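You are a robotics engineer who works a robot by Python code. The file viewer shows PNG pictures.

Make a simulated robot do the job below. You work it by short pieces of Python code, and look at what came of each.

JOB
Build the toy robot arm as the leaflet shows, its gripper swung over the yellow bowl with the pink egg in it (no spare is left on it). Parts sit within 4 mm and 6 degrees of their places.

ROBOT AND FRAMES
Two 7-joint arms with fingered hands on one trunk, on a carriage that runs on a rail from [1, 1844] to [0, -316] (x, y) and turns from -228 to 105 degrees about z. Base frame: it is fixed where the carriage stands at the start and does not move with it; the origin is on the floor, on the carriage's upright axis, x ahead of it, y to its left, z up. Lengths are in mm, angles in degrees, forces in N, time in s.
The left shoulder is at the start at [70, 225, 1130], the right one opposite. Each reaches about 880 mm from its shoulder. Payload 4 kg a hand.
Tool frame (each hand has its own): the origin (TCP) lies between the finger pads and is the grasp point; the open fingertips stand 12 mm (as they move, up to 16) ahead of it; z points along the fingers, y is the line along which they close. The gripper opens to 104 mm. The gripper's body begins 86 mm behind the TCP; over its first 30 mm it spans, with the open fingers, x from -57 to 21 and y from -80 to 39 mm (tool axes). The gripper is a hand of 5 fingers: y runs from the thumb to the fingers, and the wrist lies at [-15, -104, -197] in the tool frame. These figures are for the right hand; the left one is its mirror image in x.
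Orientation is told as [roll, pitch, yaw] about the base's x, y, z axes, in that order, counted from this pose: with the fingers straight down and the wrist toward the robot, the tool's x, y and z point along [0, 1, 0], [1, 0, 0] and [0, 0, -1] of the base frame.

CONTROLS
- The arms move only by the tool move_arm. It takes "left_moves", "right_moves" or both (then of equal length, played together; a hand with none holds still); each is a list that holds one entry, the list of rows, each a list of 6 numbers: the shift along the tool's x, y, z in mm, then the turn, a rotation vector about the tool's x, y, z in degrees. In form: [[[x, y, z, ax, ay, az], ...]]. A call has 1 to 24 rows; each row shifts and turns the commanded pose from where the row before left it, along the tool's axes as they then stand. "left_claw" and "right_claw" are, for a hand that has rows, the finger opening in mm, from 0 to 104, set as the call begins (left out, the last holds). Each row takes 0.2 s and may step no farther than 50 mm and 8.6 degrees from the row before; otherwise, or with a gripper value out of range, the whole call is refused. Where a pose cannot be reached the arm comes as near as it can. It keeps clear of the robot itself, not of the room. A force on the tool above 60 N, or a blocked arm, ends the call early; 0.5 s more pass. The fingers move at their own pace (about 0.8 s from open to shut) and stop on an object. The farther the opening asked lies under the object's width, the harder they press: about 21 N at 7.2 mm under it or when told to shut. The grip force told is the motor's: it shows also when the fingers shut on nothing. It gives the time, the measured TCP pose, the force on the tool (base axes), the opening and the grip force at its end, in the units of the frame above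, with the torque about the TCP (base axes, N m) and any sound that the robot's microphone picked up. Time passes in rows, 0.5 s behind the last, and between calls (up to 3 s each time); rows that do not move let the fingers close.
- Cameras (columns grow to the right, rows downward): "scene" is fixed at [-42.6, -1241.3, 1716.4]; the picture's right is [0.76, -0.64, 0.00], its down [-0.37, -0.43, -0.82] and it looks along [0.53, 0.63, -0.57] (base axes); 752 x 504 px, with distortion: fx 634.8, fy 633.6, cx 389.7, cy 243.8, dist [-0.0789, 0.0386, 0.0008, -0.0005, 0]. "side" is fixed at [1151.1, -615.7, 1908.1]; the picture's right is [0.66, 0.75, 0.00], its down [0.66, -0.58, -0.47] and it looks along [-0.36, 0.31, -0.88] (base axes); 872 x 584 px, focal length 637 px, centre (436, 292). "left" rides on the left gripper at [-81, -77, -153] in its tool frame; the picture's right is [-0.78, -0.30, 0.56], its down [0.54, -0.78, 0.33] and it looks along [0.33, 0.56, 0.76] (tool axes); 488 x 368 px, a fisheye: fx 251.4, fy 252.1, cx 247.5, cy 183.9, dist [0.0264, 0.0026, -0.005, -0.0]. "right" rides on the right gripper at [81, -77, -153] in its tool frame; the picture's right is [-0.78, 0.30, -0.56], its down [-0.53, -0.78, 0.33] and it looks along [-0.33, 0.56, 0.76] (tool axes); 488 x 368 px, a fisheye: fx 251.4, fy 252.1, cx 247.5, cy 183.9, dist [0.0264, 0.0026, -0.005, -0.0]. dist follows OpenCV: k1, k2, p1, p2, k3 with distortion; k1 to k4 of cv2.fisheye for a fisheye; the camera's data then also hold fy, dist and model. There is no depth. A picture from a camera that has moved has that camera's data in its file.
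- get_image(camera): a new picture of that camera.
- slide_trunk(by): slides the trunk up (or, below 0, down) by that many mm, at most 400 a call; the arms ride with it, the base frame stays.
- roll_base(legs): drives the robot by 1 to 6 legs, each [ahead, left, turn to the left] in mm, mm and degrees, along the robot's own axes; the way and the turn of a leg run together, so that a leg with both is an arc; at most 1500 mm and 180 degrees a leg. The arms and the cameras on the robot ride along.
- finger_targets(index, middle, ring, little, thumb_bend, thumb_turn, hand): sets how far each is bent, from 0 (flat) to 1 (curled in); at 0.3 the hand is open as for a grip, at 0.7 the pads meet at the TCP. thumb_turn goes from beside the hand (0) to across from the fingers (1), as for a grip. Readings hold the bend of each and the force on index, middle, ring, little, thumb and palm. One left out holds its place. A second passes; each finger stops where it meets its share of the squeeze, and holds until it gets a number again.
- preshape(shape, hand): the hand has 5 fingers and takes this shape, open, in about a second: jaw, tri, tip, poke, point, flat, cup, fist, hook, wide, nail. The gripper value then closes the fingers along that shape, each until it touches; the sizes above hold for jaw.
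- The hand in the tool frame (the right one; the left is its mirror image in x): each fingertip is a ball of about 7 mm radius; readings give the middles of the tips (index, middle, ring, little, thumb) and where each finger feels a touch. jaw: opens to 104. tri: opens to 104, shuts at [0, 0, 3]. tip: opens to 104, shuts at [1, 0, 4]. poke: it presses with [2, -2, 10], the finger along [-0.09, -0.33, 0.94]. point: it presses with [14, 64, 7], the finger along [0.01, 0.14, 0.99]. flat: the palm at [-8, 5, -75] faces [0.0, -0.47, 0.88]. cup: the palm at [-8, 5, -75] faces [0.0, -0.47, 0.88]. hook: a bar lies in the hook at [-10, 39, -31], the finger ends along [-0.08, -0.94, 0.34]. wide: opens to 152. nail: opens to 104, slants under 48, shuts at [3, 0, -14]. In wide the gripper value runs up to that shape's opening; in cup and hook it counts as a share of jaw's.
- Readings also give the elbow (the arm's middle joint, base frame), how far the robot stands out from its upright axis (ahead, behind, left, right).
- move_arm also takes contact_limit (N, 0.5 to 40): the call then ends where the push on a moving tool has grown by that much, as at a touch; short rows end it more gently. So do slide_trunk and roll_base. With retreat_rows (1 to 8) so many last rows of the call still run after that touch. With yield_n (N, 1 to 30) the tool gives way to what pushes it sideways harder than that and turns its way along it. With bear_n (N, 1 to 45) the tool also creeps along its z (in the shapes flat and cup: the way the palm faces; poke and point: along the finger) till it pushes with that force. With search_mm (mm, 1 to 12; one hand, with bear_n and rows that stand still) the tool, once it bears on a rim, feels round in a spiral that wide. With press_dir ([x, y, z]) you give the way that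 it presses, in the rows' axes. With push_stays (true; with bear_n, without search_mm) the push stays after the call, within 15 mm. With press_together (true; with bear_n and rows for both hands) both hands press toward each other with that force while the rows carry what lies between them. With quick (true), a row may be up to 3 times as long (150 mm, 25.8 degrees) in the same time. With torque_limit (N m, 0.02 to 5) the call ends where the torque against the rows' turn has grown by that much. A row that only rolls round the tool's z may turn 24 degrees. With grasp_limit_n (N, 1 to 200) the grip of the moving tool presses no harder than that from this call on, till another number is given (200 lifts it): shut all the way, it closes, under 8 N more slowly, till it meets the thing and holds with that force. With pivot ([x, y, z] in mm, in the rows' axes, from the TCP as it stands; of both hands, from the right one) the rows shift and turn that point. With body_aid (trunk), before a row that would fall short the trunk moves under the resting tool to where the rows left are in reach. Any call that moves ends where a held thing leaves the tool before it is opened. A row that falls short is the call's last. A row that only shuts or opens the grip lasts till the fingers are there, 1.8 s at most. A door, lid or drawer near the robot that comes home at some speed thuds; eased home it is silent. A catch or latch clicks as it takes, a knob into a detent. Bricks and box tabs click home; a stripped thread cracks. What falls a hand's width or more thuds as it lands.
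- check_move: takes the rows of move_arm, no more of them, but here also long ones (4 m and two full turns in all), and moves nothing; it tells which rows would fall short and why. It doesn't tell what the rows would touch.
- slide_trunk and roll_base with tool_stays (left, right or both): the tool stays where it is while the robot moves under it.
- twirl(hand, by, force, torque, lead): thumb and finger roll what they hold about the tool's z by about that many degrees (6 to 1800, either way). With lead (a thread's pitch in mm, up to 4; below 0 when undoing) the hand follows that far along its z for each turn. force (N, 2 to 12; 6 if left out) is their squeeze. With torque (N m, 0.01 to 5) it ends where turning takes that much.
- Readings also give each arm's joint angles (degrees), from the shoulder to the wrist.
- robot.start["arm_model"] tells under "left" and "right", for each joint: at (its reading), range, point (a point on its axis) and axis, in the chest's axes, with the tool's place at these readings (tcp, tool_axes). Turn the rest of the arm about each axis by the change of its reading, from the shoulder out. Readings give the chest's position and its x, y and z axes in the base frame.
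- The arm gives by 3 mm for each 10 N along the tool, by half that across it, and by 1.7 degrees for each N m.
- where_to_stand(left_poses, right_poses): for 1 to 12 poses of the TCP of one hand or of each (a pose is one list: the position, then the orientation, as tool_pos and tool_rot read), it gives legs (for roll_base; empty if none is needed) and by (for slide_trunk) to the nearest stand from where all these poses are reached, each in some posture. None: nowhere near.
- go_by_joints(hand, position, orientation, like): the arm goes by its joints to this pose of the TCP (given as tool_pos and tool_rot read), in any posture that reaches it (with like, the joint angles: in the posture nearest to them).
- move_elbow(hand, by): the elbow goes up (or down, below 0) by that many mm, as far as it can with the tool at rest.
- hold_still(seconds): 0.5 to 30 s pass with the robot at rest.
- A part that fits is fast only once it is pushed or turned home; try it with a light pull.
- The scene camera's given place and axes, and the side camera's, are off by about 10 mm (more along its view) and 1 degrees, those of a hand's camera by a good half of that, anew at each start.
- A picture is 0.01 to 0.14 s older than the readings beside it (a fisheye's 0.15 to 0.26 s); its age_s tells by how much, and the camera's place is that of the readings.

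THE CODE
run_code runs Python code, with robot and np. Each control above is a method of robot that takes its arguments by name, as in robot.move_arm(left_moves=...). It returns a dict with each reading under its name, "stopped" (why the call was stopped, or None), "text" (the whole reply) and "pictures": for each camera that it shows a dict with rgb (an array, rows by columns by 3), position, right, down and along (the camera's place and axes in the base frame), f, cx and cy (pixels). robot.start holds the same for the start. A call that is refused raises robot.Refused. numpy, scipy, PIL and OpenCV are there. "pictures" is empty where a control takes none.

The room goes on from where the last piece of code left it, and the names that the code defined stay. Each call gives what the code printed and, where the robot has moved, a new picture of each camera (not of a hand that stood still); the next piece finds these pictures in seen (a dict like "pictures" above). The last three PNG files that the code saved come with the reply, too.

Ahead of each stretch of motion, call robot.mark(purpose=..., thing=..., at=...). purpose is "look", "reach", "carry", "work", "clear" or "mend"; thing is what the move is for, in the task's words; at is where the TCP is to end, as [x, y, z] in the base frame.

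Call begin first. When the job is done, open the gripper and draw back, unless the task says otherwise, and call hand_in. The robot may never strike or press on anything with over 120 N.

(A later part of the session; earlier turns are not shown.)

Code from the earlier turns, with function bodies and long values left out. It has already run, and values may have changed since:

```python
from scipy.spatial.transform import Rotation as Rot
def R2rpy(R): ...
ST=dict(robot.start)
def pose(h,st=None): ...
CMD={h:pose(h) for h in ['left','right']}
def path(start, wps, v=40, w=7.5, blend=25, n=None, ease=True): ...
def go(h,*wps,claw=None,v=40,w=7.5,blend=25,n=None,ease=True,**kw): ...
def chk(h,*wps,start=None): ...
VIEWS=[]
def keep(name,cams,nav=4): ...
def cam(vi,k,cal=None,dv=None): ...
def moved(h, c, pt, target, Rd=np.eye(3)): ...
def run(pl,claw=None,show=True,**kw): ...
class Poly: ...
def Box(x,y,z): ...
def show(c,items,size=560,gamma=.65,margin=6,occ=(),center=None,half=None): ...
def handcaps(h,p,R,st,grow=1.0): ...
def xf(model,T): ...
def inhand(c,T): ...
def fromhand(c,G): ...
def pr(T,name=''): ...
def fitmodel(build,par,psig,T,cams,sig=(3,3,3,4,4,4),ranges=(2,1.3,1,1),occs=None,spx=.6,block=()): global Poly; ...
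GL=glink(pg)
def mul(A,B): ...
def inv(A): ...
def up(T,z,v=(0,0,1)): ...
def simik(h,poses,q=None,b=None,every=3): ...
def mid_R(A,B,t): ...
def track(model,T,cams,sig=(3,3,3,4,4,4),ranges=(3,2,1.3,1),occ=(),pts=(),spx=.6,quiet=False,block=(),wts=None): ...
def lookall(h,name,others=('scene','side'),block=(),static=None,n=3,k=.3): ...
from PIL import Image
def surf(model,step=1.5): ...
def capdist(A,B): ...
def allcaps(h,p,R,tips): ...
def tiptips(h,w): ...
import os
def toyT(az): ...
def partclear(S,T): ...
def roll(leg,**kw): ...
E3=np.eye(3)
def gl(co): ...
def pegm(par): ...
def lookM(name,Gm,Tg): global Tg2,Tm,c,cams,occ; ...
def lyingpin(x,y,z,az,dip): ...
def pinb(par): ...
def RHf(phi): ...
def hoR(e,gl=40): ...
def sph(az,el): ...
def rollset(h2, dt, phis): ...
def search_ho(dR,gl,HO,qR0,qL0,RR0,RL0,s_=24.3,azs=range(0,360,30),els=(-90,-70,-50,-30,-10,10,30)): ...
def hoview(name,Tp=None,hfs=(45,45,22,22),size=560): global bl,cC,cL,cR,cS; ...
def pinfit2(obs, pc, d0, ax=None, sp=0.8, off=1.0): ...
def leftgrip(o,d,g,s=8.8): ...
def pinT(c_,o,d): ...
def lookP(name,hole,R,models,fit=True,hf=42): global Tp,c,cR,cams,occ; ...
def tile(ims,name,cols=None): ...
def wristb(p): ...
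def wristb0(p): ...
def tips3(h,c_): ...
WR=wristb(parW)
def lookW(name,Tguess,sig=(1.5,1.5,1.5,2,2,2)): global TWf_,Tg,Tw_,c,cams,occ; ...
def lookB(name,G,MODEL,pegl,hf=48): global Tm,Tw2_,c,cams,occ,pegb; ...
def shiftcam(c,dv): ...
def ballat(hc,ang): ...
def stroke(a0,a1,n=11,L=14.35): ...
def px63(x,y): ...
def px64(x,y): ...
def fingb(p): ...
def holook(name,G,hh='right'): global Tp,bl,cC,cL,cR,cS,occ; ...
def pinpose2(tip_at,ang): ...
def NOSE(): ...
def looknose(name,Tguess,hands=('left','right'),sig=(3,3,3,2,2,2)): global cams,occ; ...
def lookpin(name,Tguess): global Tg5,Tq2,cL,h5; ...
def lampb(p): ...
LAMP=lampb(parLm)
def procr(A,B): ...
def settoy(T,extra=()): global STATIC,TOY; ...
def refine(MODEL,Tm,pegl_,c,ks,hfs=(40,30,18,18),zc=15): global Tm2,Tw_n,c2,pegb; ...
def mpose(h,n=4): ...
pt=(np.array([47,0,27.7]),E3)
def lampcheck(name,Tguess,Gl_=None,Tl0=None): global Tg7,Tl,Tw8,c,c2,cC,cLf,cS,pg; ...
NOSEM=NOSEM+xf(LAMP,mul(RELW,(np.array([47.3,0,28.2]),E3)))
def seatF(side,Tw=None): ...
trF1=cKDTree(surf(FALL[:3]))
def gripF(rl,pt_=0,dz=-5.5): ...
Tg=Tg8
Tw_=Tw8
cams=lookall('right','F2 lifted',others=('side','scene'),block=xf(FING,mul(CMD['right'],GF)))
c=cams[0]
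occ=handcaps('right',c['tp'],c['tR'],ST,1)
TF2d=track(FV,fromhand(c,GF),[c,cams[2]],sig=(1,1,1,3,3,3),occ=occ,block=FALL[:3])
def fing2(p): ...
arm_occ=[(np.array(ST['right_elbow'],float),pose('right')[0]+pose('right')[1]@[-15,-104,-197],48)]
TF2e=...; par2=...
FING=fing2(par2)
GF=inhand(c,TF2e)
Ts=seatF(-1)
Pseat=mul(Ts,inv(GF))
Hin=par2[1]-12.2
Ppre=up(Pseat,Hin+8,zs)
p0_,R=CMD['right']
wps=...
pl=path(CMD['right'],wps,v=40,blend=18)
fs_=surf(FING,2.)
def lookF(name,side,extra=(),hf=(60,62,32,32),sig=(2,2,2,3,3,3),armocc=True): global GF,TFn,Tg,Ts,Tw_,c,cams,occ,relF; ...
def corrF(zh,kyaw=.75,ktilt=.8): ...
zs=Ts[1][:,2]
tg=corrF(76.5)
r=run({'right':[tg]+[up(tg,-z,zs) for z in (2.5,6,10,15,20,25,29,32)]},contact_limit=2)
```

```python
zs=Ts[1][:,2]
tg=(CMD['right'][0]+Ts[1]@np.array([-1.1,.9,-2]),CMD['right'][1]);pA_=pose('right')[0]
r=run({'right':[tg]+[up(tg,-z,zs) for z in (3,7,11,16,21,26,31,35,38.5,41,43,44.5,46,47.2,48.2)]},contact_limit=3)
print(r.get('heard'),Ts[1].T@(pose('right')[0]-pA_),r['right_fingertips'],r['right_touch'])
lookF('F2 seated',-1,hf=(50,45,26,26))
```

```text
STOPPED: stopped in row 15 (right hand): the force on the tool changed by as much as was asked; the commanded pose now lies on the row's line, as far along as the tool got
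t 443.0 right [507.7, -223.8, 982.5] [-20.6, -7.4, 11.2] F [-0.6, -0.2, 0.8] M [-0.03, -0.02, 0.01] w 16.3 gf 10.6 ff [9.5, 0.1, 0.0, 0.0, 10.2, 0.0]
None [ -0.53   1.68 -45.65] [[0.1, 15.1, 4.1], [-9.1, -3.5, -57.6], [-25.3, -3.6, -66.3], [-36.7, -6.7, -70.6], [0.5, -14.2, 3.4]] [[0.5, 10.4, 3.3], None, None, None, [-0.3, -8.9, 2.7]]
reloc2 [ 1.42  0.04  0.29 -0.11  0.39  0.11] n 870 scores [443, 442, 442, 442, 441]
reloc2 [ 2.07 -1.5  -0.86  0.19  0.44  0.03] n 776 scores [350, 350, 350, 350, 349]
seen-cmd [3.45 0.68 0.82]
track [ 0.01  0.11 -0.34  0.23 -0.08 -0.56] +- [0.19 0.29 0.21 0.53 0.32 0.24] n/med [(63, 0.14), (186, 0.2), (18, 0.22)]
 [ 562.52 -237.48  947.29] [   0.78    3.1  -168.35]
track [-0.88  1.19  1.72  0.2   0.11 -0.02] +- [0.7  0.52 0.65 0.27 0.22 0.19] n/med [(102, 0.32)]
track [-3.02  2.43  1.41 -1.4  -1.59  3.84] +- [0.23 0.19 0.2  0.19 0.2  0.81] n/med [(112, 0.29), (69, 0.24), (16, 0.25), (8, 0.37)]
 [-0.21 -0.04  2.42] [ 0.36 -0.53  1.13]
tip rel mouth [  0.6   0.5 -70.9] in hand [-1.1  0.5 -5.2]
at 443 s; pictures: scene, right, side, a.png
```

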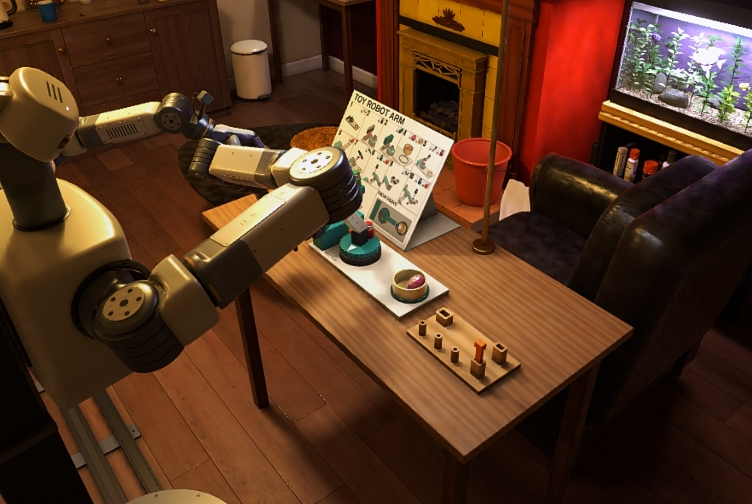

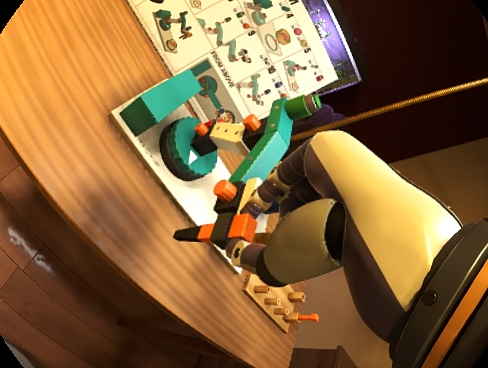

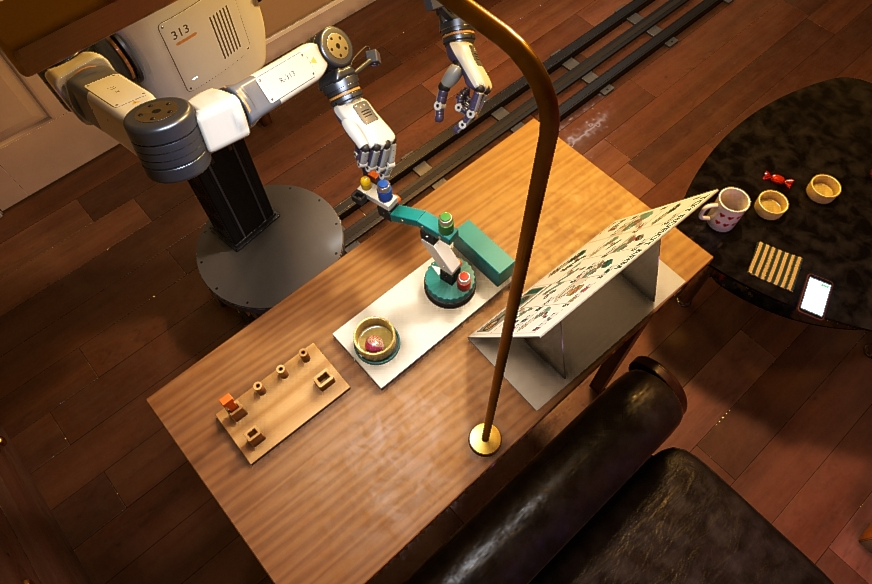

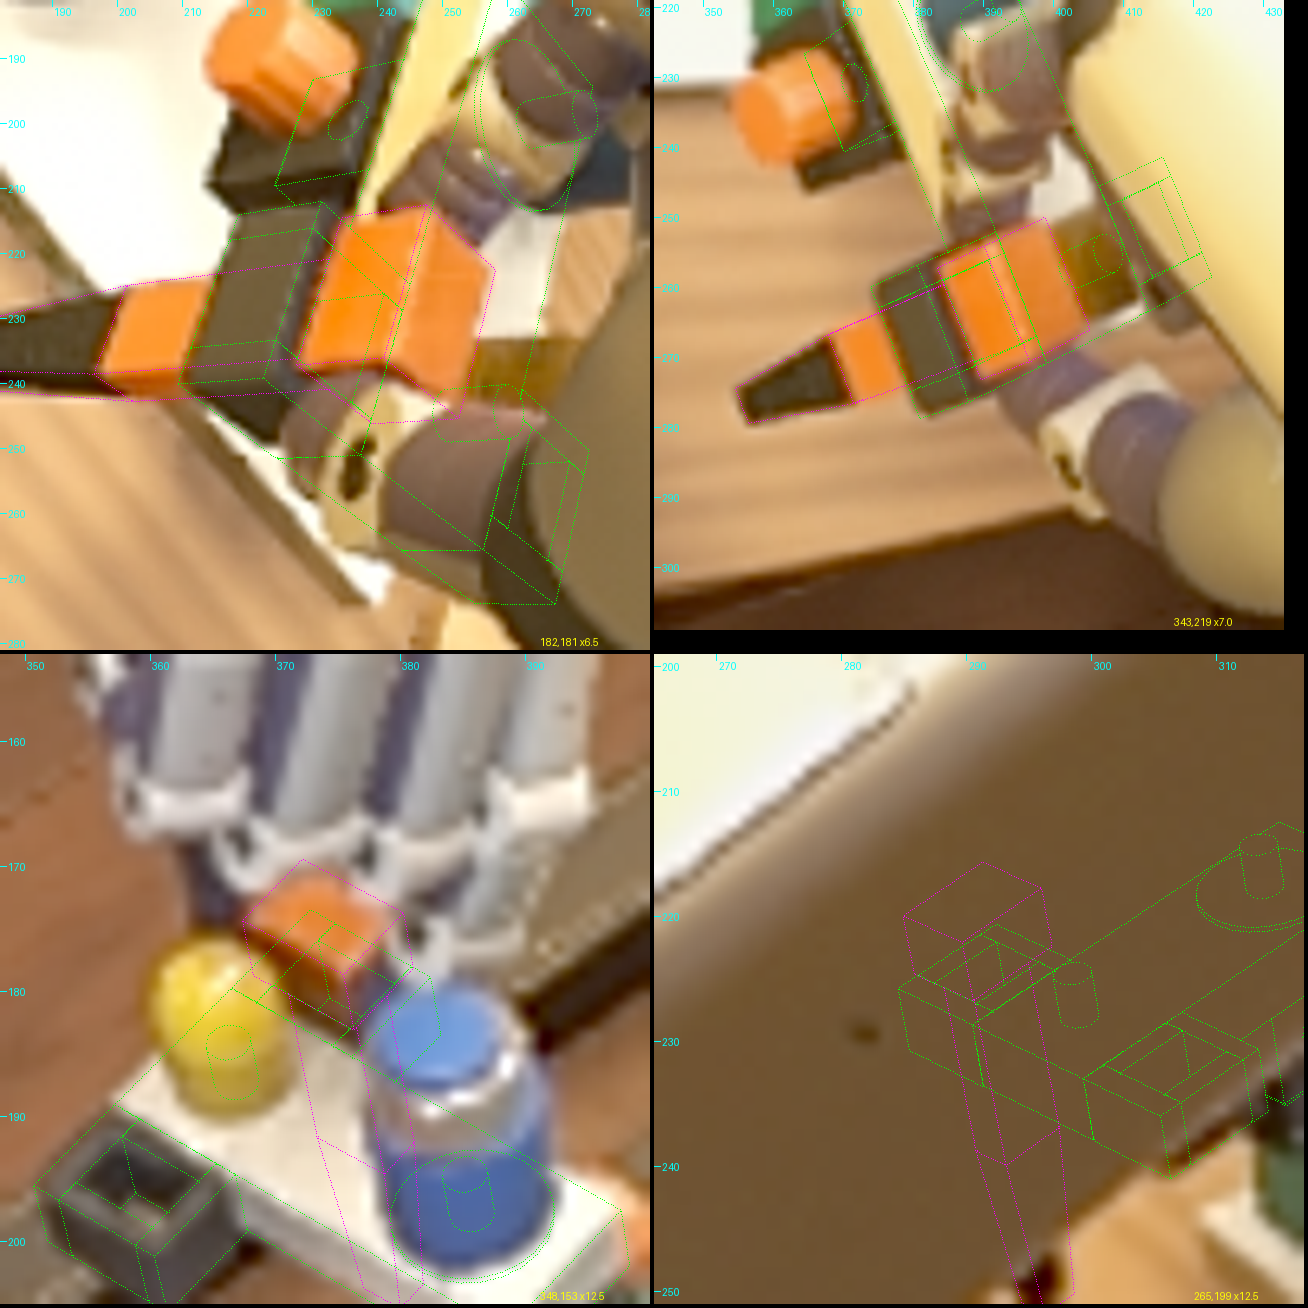

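```python
tg=CMD['right'];pA_=pose('right')[0]
r=run({'right':[up(tg,-z,zs) for z in (1,2,3,4,5,5.8,6.5,6.5)]},contact_limit=5.5)
print(r.get('heard'),Ts[1].T@(pose('right')[0]-pA_),r['right_fingertips'],r['right_touch'])
lookF('F2 pressed',-1,hf=(36,30,20,26))
```

```text
STOPPED: stopped in row 6 (right hand): the force on the tool changed by as much as was asked; the commanded pose now lies on the row's line, as far along as the tool got
t 444.7 right [505.2, -223.0, 981.6] [-20.5, -7.3, 11.2] F [-0.4, 0.8, 2.8] M [-0.02, -0.02, -0.03] w 16.5 gf 10.3 ff [9.8, 0.1, 0.0, 0.1, 10.0, 0.0]
None [-1.3  -2.33 -0.76] [[-0.3, 15.4, 2.7], [-9.1, -3.5, -57.6], [-25.3, -3.6, -66.3], [-36.7, -6.7, -70.6], [0.5, -14.2, 3.4]] [[-0.2, 11.9, 3.3], None, None, None, [0.1, -8.8, 2.0]]
reloc2 [ 2.49 -0.71  0.77 -0.15  0.45  0.1 ] n 860 scores [434, 433, 433, 433, 429]
reloc2 [ 2.41 -1.56 -0.63  0.24  0.51  0.02] n 785 scores [354, 353, 353, 353, 352]
seen-cmd [3.24 0.62 1.15]
track [-0.02 -0.09  0.02 -0.02 -0.17  0.16] +- [0.19 0.29 0.21 0.54 0.32 0.25] n/med [(59, 0.15), (185, 0.21), (14, 0.2)]
 [ 562.5  -237.57  947.31] [   0.83    3.26 -168.19]
track [-0.54  0.96  1.49  0.1   0.03 -0.03] +- [0.69 0.52 0.64 0.27 0.23 0.2 ] n/med [(97, 0.3)]
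track [-2.8   2.08  1.36 -1.67 -1.87  4.08] +- [0.24 0.19 0.2  0.19 0.21 0.84] n/med [(108, 0.28), (69, 0.17), (15, 0.2), (9, 0.42)]
 [-0.21 -0.12  2.36] [ 0.4  -0.75  1.18]
tip rel mouth [  0.9   0.5 -70.9] in hand [-1.4  0.6 -5. ]
at 445 s; pictures: scene, side, a.png
```

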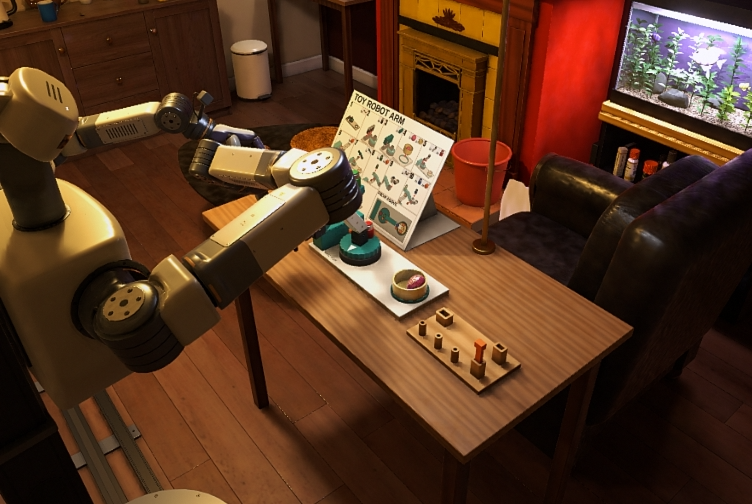

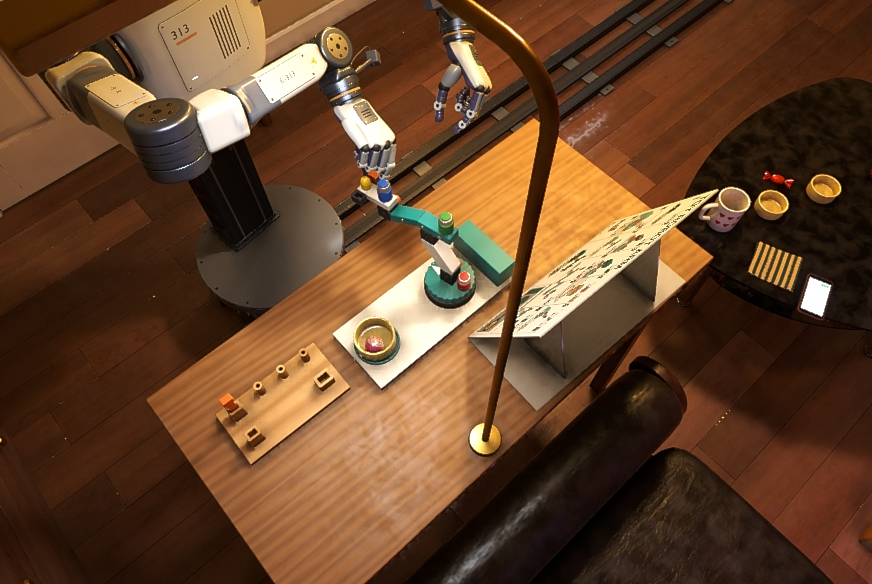

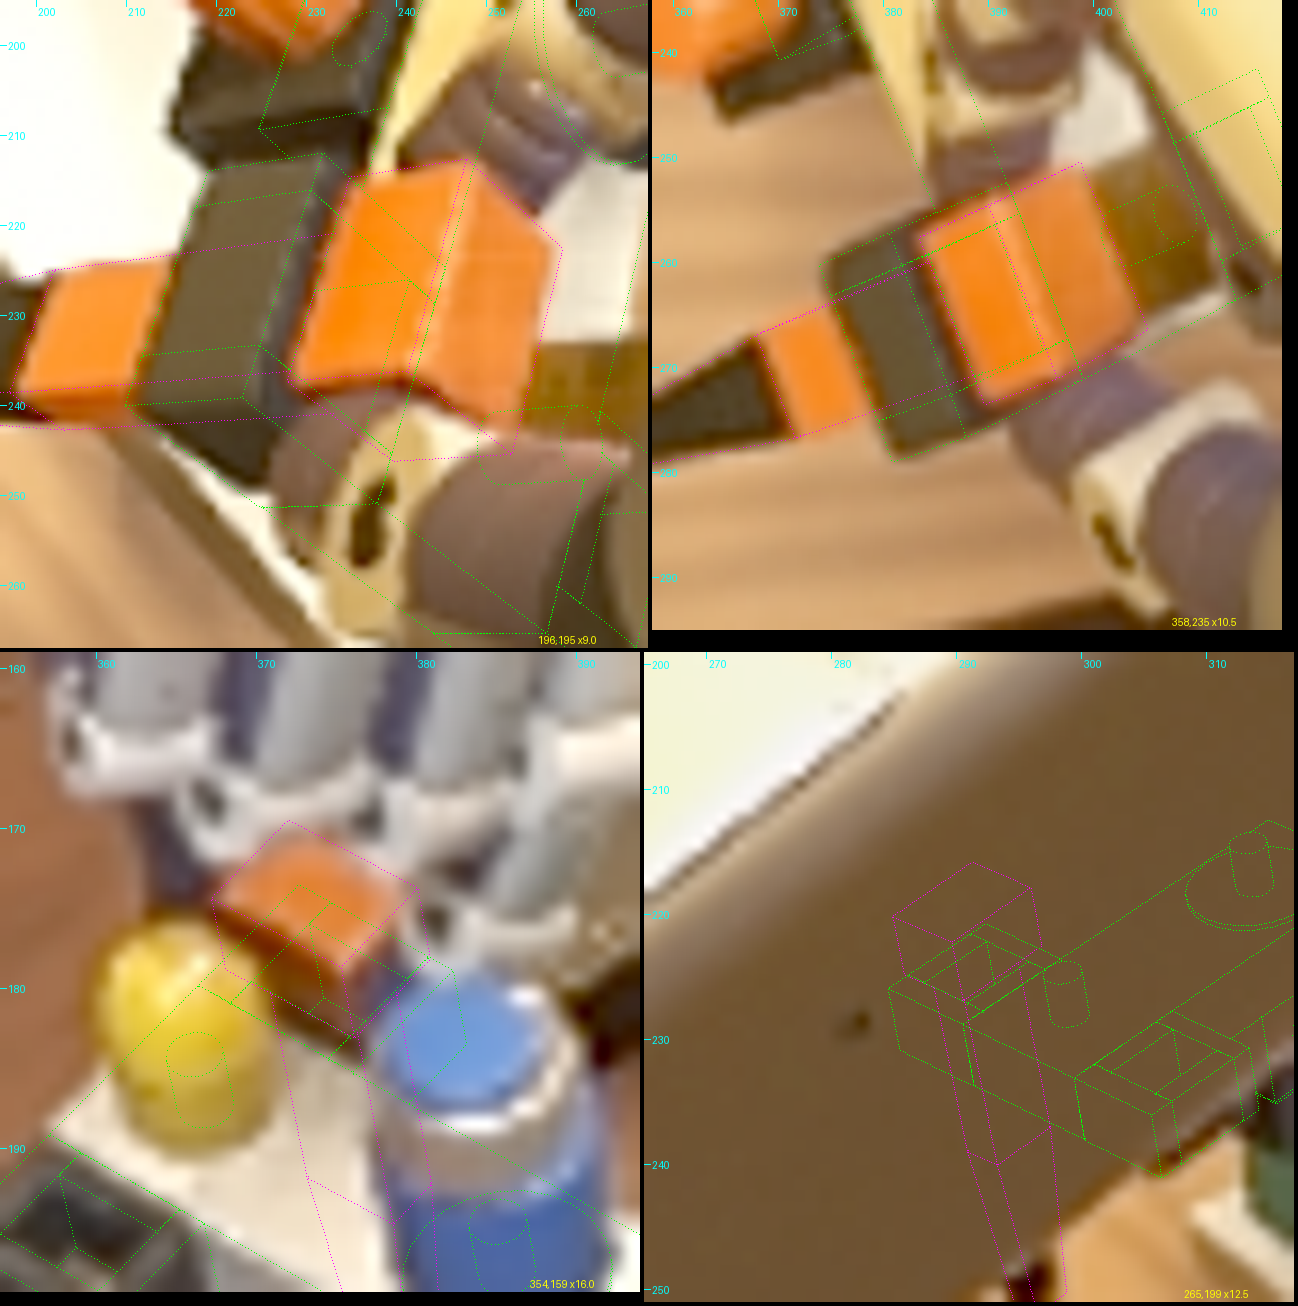

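```python
tg=CMD['right'];pA_=pose('right')[0]
dn=-zs+np.array([-.22,-.04,0])
r=run({'right':[(tg[0]+dn*z,tg[1]) for z in (.5,1.5,2.5,3.5,4.5,5.5,6.3,7,7.7,8.3,8.3)]},contact_limit=7,grasp_limit_n=14)
print(r.get('heard'),Ts[1].T@(pose('right')[0]-pA_),r['right_fingertips'],r['right_touch'])
lookF('F2 pressed 2',-1,hf=(36,30,20,26))
```

```text
STOPPED: stopped in row 8 (right hand): the force on the tool changed by as much as was asked; the commanded pose now lies on the row's line, as far along as the tool got
t 447.0 right [506.5, -223.3, 982.0] [-20.6, -7.5, 11.1] F [-1.1, -0.1, 3.5] M [0.0, 0.06, 0.02] w 18.3 gf 14.0 ff [12.8, 0.0, 0.0, 0.0, 13.4, 0.0]
None [0.56 1.23 0.32] [[-0.3, 15.4, 2.7], [-9.1, -3.5, -57.6], [-25.3, -3.6, -66.3], [-36.7, -6.7, -70.6], [0.5, -14.2, 3.4]] [[0.2, 10.9, 3.4], None, None, None, [-0.3, -9.1, 3.0]]
reloc2 [ 1.27 -0.31  0.15 -0.06  0.35  0.11] n 862 scores [408, 407, 407, 405, 405]
reloc2 [ 2.28 -2.1  -0.34  0.32  0.54  0.07] n 778 scores [351, 351, 351, 350, 349]
seen-cmd [2.29 0.75 0.11]
track [-0.03  0.3   0.18 -0.11 -0.04 -0.12] +- [0.2  0.31 0.21 0.57 0.35 0.25] n/med [(49, 0.13), (185, 0.19), (11, 0.24)]
 [ 562.47 -237.27  947.49] [   0.95    3.28 -168.3 ]
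track [-1.1   0.84  1.15  0.   -0.23 -0.01] +- [0.7  0.53 0.64 0.27 0.22 0.19] n/med [(97, 0.27)]
track [-1.99  1.59  2.84 -0.83 -0.98  3.87] +- [0.22 0.21 0.21 0.19 0.19 0.86] n/med [(93, 0.15), (61, 0.12), (17, 0.4), (7, 0.32)]
 [0.66 0.31 3.19] [-0.15  0.36  1.03]
tip rel mouth [  0.1   0.1 -70.1] in hand [-2.5  1.5 -6.1]
at 447 s; pictures: scene, side, a.png
```

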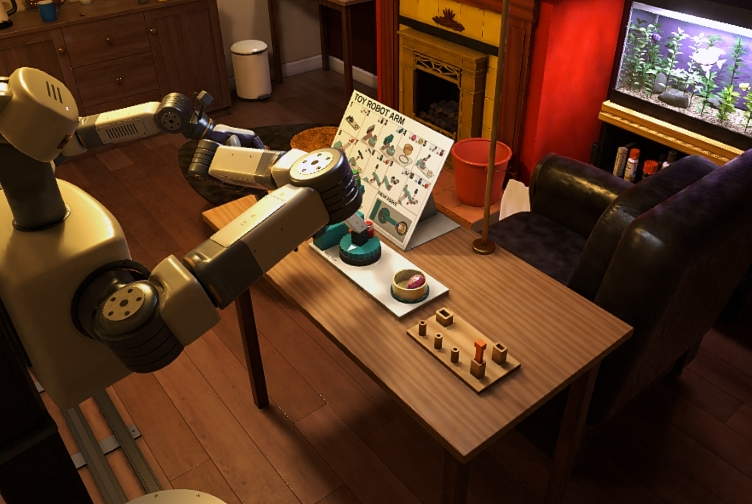

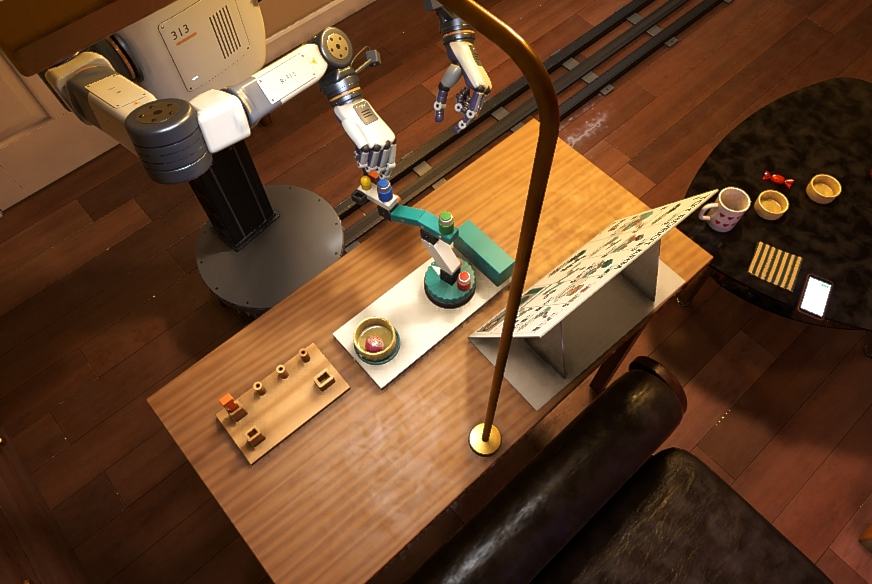

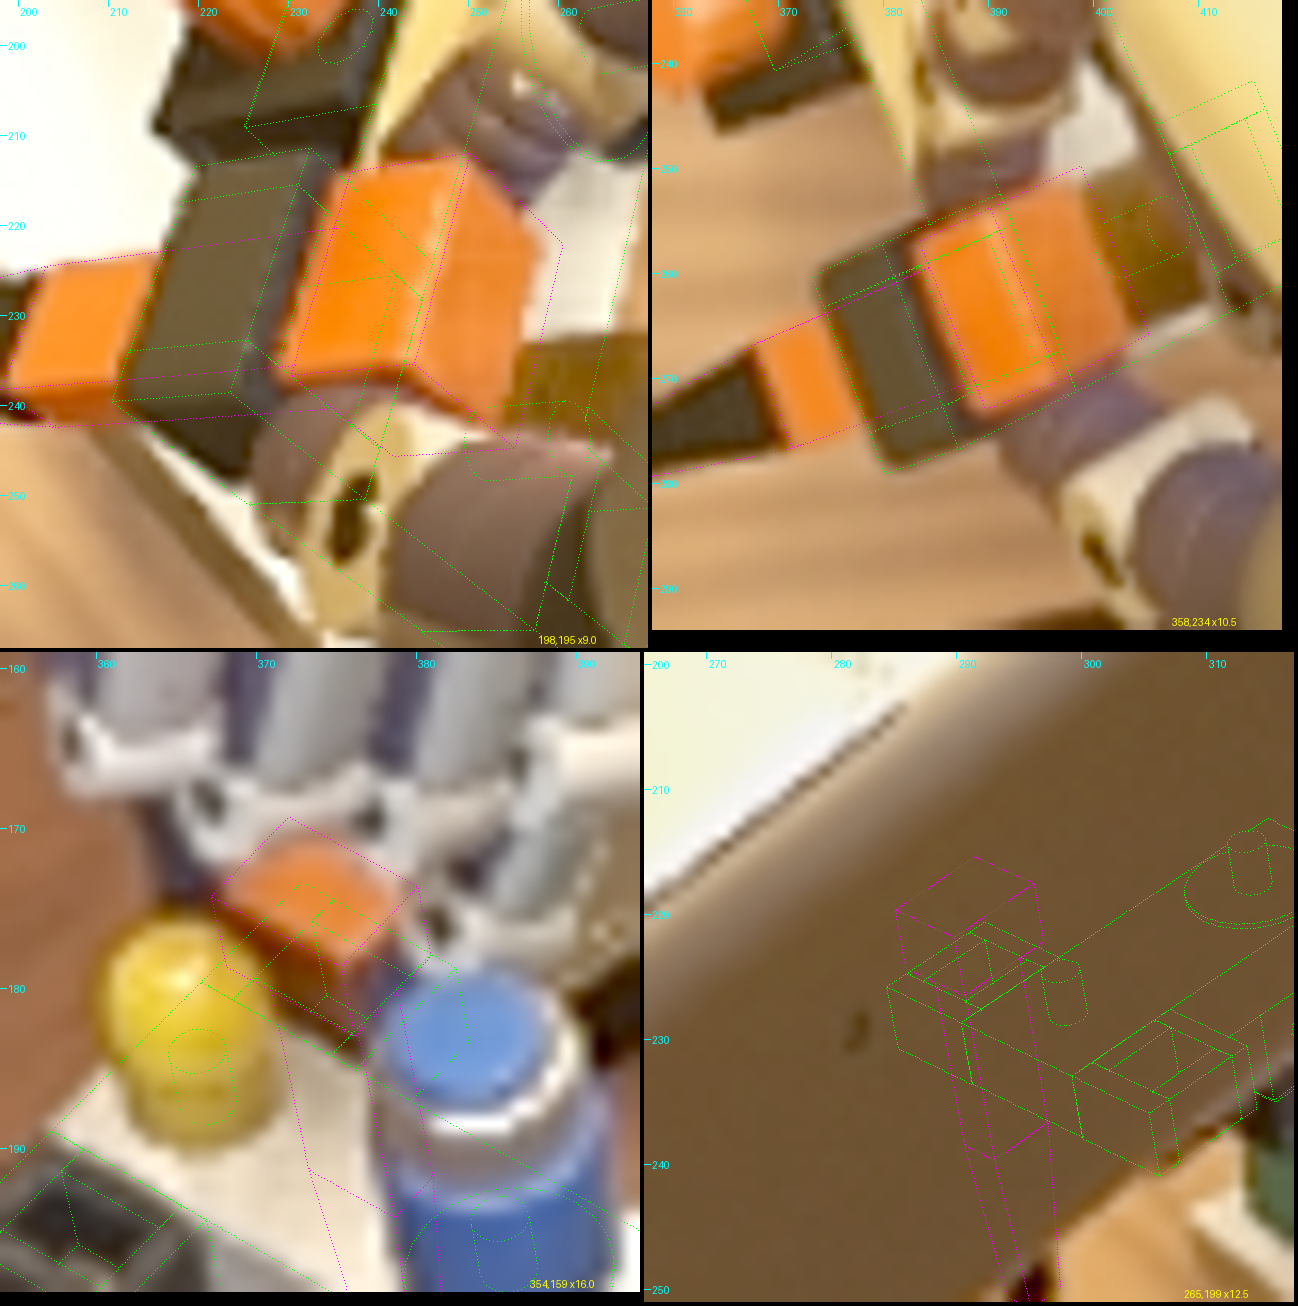

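```python
import inspect, time
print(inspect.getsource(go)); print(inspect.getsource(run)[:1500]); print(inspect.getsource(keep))
print({k:ST[k] for k in ST if k.startswith('right')})
lookF('F2pre',-1)
```

```text
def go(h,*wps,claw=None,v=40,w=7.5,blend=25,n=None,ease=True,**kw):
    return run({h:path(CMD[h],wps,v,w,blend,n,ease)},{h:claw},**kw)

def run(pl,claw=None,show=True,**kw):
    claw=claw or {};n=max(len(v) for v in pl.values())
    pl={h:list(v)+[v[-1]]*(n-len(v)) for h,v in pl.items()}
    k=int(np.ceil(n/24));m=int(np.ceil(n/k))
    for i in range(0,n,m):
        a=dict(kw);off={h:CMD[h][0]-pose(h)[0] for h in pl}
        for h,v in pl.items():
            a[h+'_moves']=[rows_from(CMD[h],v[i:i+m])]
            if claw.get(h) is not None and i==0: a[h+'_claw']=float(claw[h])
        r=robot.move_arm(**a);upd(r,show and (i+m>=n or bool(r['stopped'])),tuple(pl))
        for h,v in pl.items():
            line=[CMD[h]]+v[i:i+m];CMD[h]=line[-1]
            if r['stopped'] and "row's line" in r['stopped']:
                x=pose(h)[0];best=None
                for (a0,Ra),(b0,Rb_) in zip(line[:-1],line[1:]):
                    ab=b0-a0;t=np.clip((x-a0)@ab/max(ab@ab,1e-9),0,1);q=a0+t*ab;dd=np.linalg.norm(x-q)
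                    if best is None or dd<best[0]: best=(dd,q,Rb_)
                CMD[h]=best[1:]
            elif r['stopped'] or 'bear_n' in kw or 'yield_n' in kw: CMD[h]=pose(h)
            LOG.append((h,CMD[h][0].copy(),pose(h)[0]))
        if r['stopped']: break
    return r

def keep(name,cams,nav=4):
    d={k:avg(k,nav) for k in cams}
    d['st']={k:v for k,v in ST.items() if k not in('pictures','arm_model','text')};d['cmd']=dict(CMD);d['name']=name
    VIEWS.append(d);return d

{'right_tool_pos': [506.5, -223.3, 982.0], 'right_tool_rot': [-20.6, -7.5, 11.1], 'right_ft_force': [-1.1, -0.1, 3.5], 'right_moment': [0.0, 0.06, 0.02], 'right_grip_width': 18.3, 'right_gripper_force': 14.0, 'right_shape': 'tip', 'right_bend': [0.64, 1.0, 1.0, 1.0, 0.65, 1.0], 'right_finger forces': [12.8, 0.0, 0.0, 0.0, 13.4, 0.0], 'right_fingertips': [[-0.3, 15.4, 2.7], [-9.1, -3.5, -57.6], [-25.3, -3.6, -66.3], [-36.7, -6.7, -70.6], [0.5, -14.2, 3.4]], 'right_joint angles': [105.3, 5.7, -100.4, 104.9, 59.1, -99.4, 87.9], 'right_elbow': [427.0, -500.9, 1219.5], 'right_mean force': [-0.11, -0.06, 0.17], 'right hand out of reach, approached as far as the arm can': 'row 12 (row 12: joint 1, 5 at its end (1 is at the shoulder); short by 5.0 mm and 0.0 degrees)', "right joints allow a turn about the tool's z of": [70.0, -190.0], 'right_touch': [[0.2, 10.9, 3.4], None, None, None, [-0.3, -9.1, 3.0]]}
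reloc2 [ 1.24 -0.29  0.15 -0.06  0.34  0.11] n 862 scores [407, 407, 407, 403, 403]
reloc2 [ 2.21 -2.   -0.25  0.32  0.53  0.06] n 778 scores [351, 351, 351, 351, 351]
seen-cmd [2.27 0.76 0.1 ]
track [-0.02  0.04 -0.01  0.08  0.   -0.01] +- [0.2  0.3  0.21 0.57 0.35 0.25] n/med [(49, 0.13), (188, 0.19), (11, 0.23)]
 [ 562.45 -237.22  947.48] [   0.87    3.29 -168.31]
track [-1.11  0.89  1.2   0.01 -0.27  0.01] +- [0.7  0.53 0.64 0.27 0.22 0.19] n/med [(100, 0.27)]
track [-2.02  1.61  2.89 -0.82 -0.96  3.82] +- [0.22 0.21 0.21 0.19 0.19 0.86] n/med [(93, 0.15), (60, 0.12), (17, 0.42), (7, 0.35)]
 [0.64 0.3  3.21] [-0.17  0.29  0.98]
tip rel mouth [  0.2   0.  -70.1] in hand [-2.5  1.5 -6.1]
at 447 s; pictures: a.png
```

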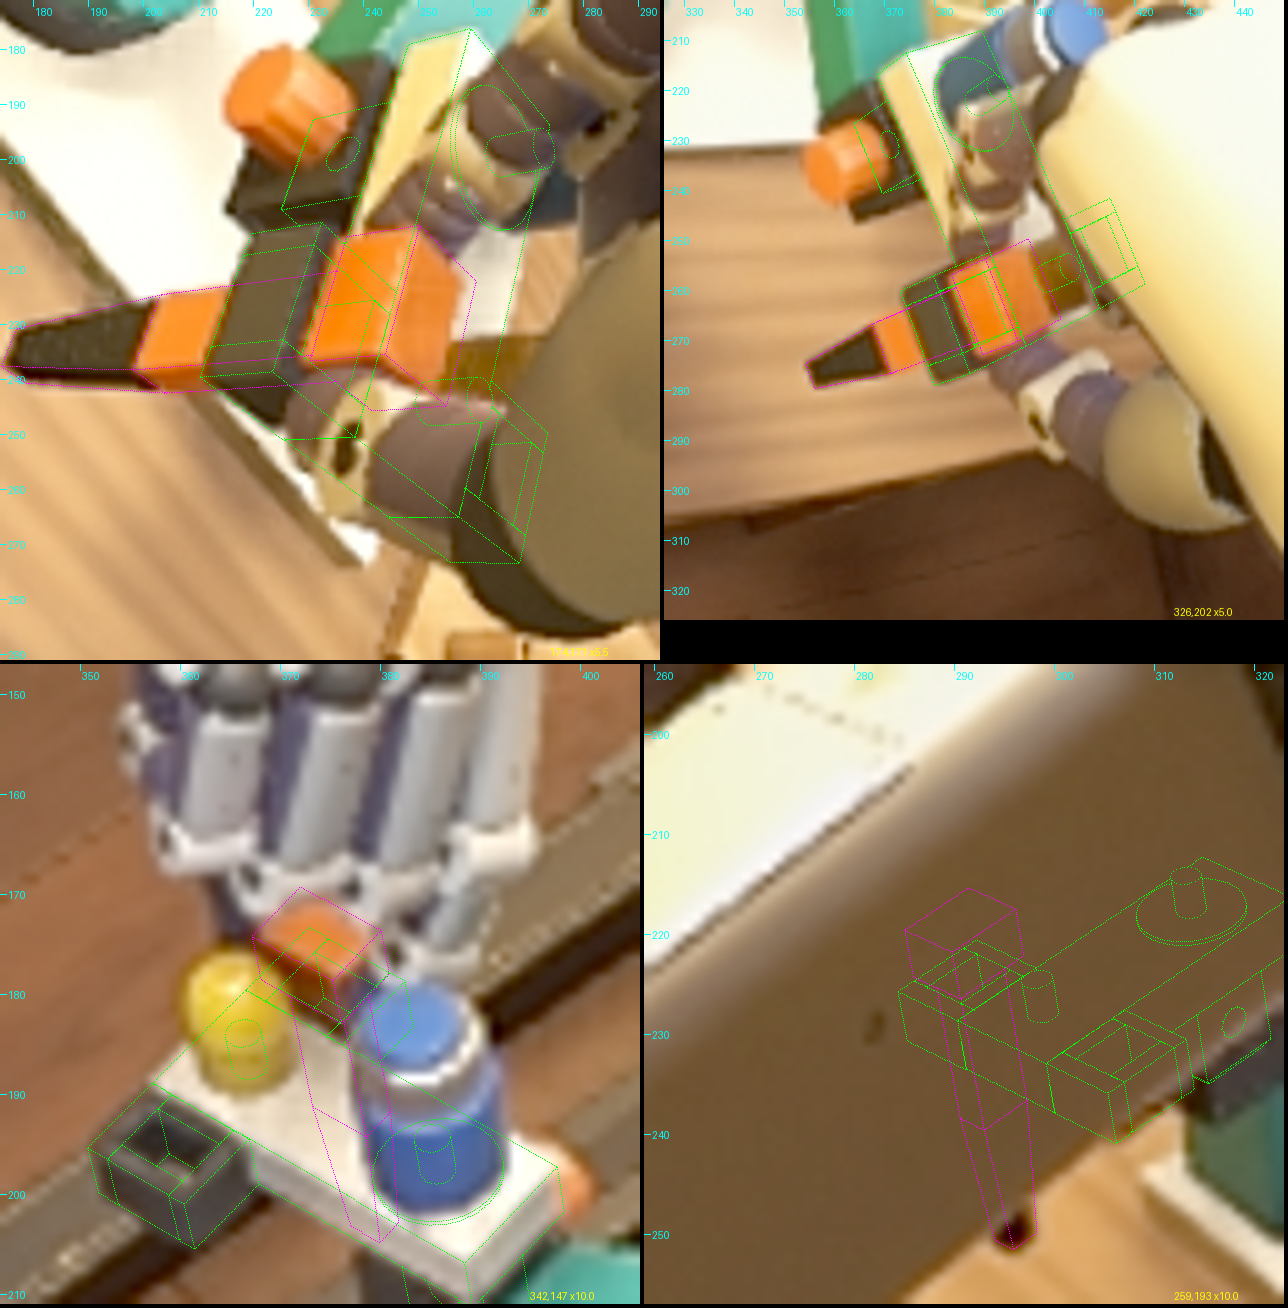

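```python
ims=[]
for k,h_ in zip(cams[:3],(30,26,18)):
    ims.append(show(k,[],center=Ts[0]-[0,0,10],half=h_,size=620,gamma=.5))
for k,h_ in zip(cams[:3],(30,26,18)):
    ims.append(show(k,[(FING,Ts),(WR,Tw_,(0,255,0))],center=Ts[0]-[0,0,10],half=h_,size=620,gamma=.5))
tile(ims,'a.png',3)
print([ (v['name'],i) for i,v in enumerate(VIEWS) if 'leaf' in v['name'].lower()])
```

```text
[('leaflet', 1)]
at 447 s; pictures: a.png
```

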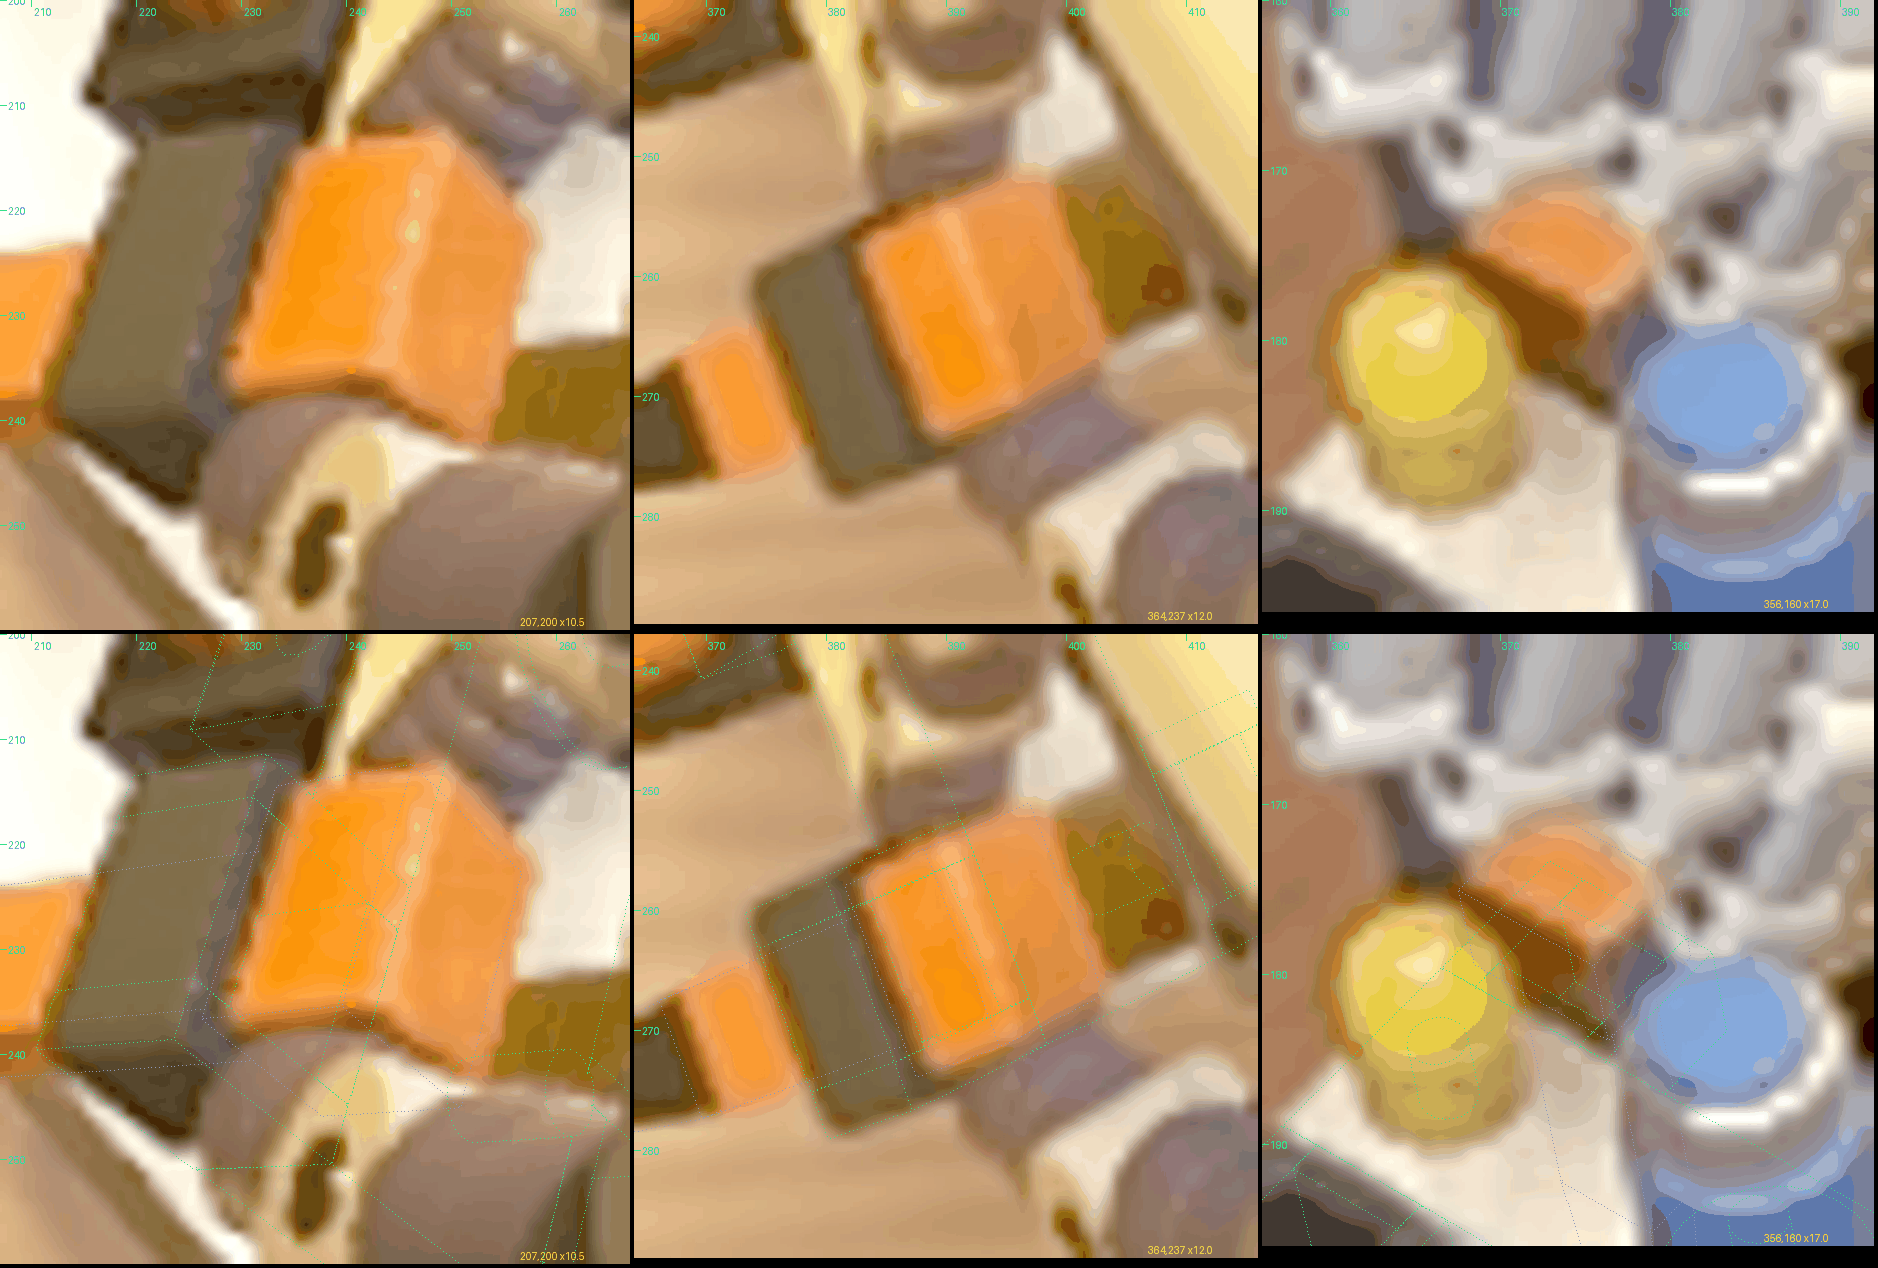

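```python
for B in WR: print(B.V.min(0).round(1),B.V.max(0).round(1),len(B.V))
for B in FING: print('F',B.V.min(0).round(1),B.V.max(0).round(1),len(B.V))
print([(i,v['name']) for i,v in enumerate(VIEWS)][:8], [(i,v['name']) for i,v in enumerate(VIEWS)][-25:])
print(os.listdir('.'))
print(VIEWS[1].keys())
```

```text
[-15.  -13.5  14.8] [59.3 13.5 27.7] 8
[-10.   -5.9 -10.5] [10.   5.9 15.1] 8
[-10.   -5.9 -13. ] [ 10.    5.9 -10.5] 8
[-3.6 -6.1 -3.6] [3.6 6.1 3.6] 24
[36.  13.5 14.6] [39.7 32.  27.7] 8
[54.5 13.5 14.6] [59.3 32.  27.7] 8
[39.7 13.5 14.6] [54.5 17.5 27.7] 8
[39.7 28.  14.6] [54.5 32.  27.7] 8
[ 36.  -32.   14.6] [ 39.7 -13.5  27.7] 8
[ 54.5 -32.   14.6] [ 59.3 -13.5  27.7] 8
[ 39.7 -17.5  14.6] [ 54.5 -13.5  27.7] 8
[ 39.7 -32.   14.6] [ 54.5 -28.   27.7] 8
[-10.  -12.   27.7] [14.  12.  28.7] 48
[-1.3 -3.3 28.7] [ 5.3  3.3 37.7] 48
[43.7 -3.3 27.7] [50.3  3.3 36.7] 48
F [ -7.2  -9.6 -12.2] [7.2 9.6 0. ] 8
F [ -3.7  -6.6 -50.5] [  3.7   6.6 -12.2] 8
F [ -3.7  -6.6 -85.5] [  3.7   6.6 -50.5] 8
[(0, 'start'), (1, 'leaflet'), (2, 'rolled'), (3, 'B1 above'), (4, 'H1 above'), (5, 'B2 above'), (6, 'H2 above'), (7, 'H2 above again')] [(105, 'pinB in b'), (106, 'pinB in c'), (107, 'pinB in d'), (108, 'pinB in e'), (109, 'over lamp'), (110, 'lamp gripped'), (111, 'lamp gripped 2'), (112, 'lamp over peg'), (113, 'lamp over peg 2'), (114, 'lamp over peg 3'), (115, 'lamp on'), (116, 'lamp pressed'), (117, 'lamp pressed 2'), (118, 'lamp pressed 3'), (119, 'lamp pulled'), (120, 'lamp pulled 2'), (121, 'over F2'), (122, 'F2 gripped'), (123, 'F2 lifted'), (124, 'F2 over socket'), (125, 'F2 in 30'), (126, 'F2 seated'), (127, 'F2 pressed'), (128, 'F2 pressed 2'), (129, 'F2pre')]
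['now.json', '.link', 'now_scene.png', '.new', 'a.png', '.mark', 'c.png', '.shown', 'printed.txt', 'pics', 'now_right.png', 'now_side.png', 'b.png']
dict_keys(['left', 'scene', 'side', 'st', 'cmd', 'name', '_tpleft'])
at 447 s; pictures: none, as the robot has not moved
```

```python
c_=cam(1,'left');im=Image.fromarray(np.clip(c_['rgb'],0,255).astype('uint8'));im=im.resize((488*3,368*3),Image.LANCZOS);im.save('a.png')
c_=cam(len(VIEWS)-1,'side');im=Image.fromarray(np.clip(c_['rgb'],0,255).astype('uint8'));im=im.resize((872*2,584*2),Image.LANCZOS);tile([im],'b.png')
```

```text
at 447 s; pictures: a.png, b.png
```

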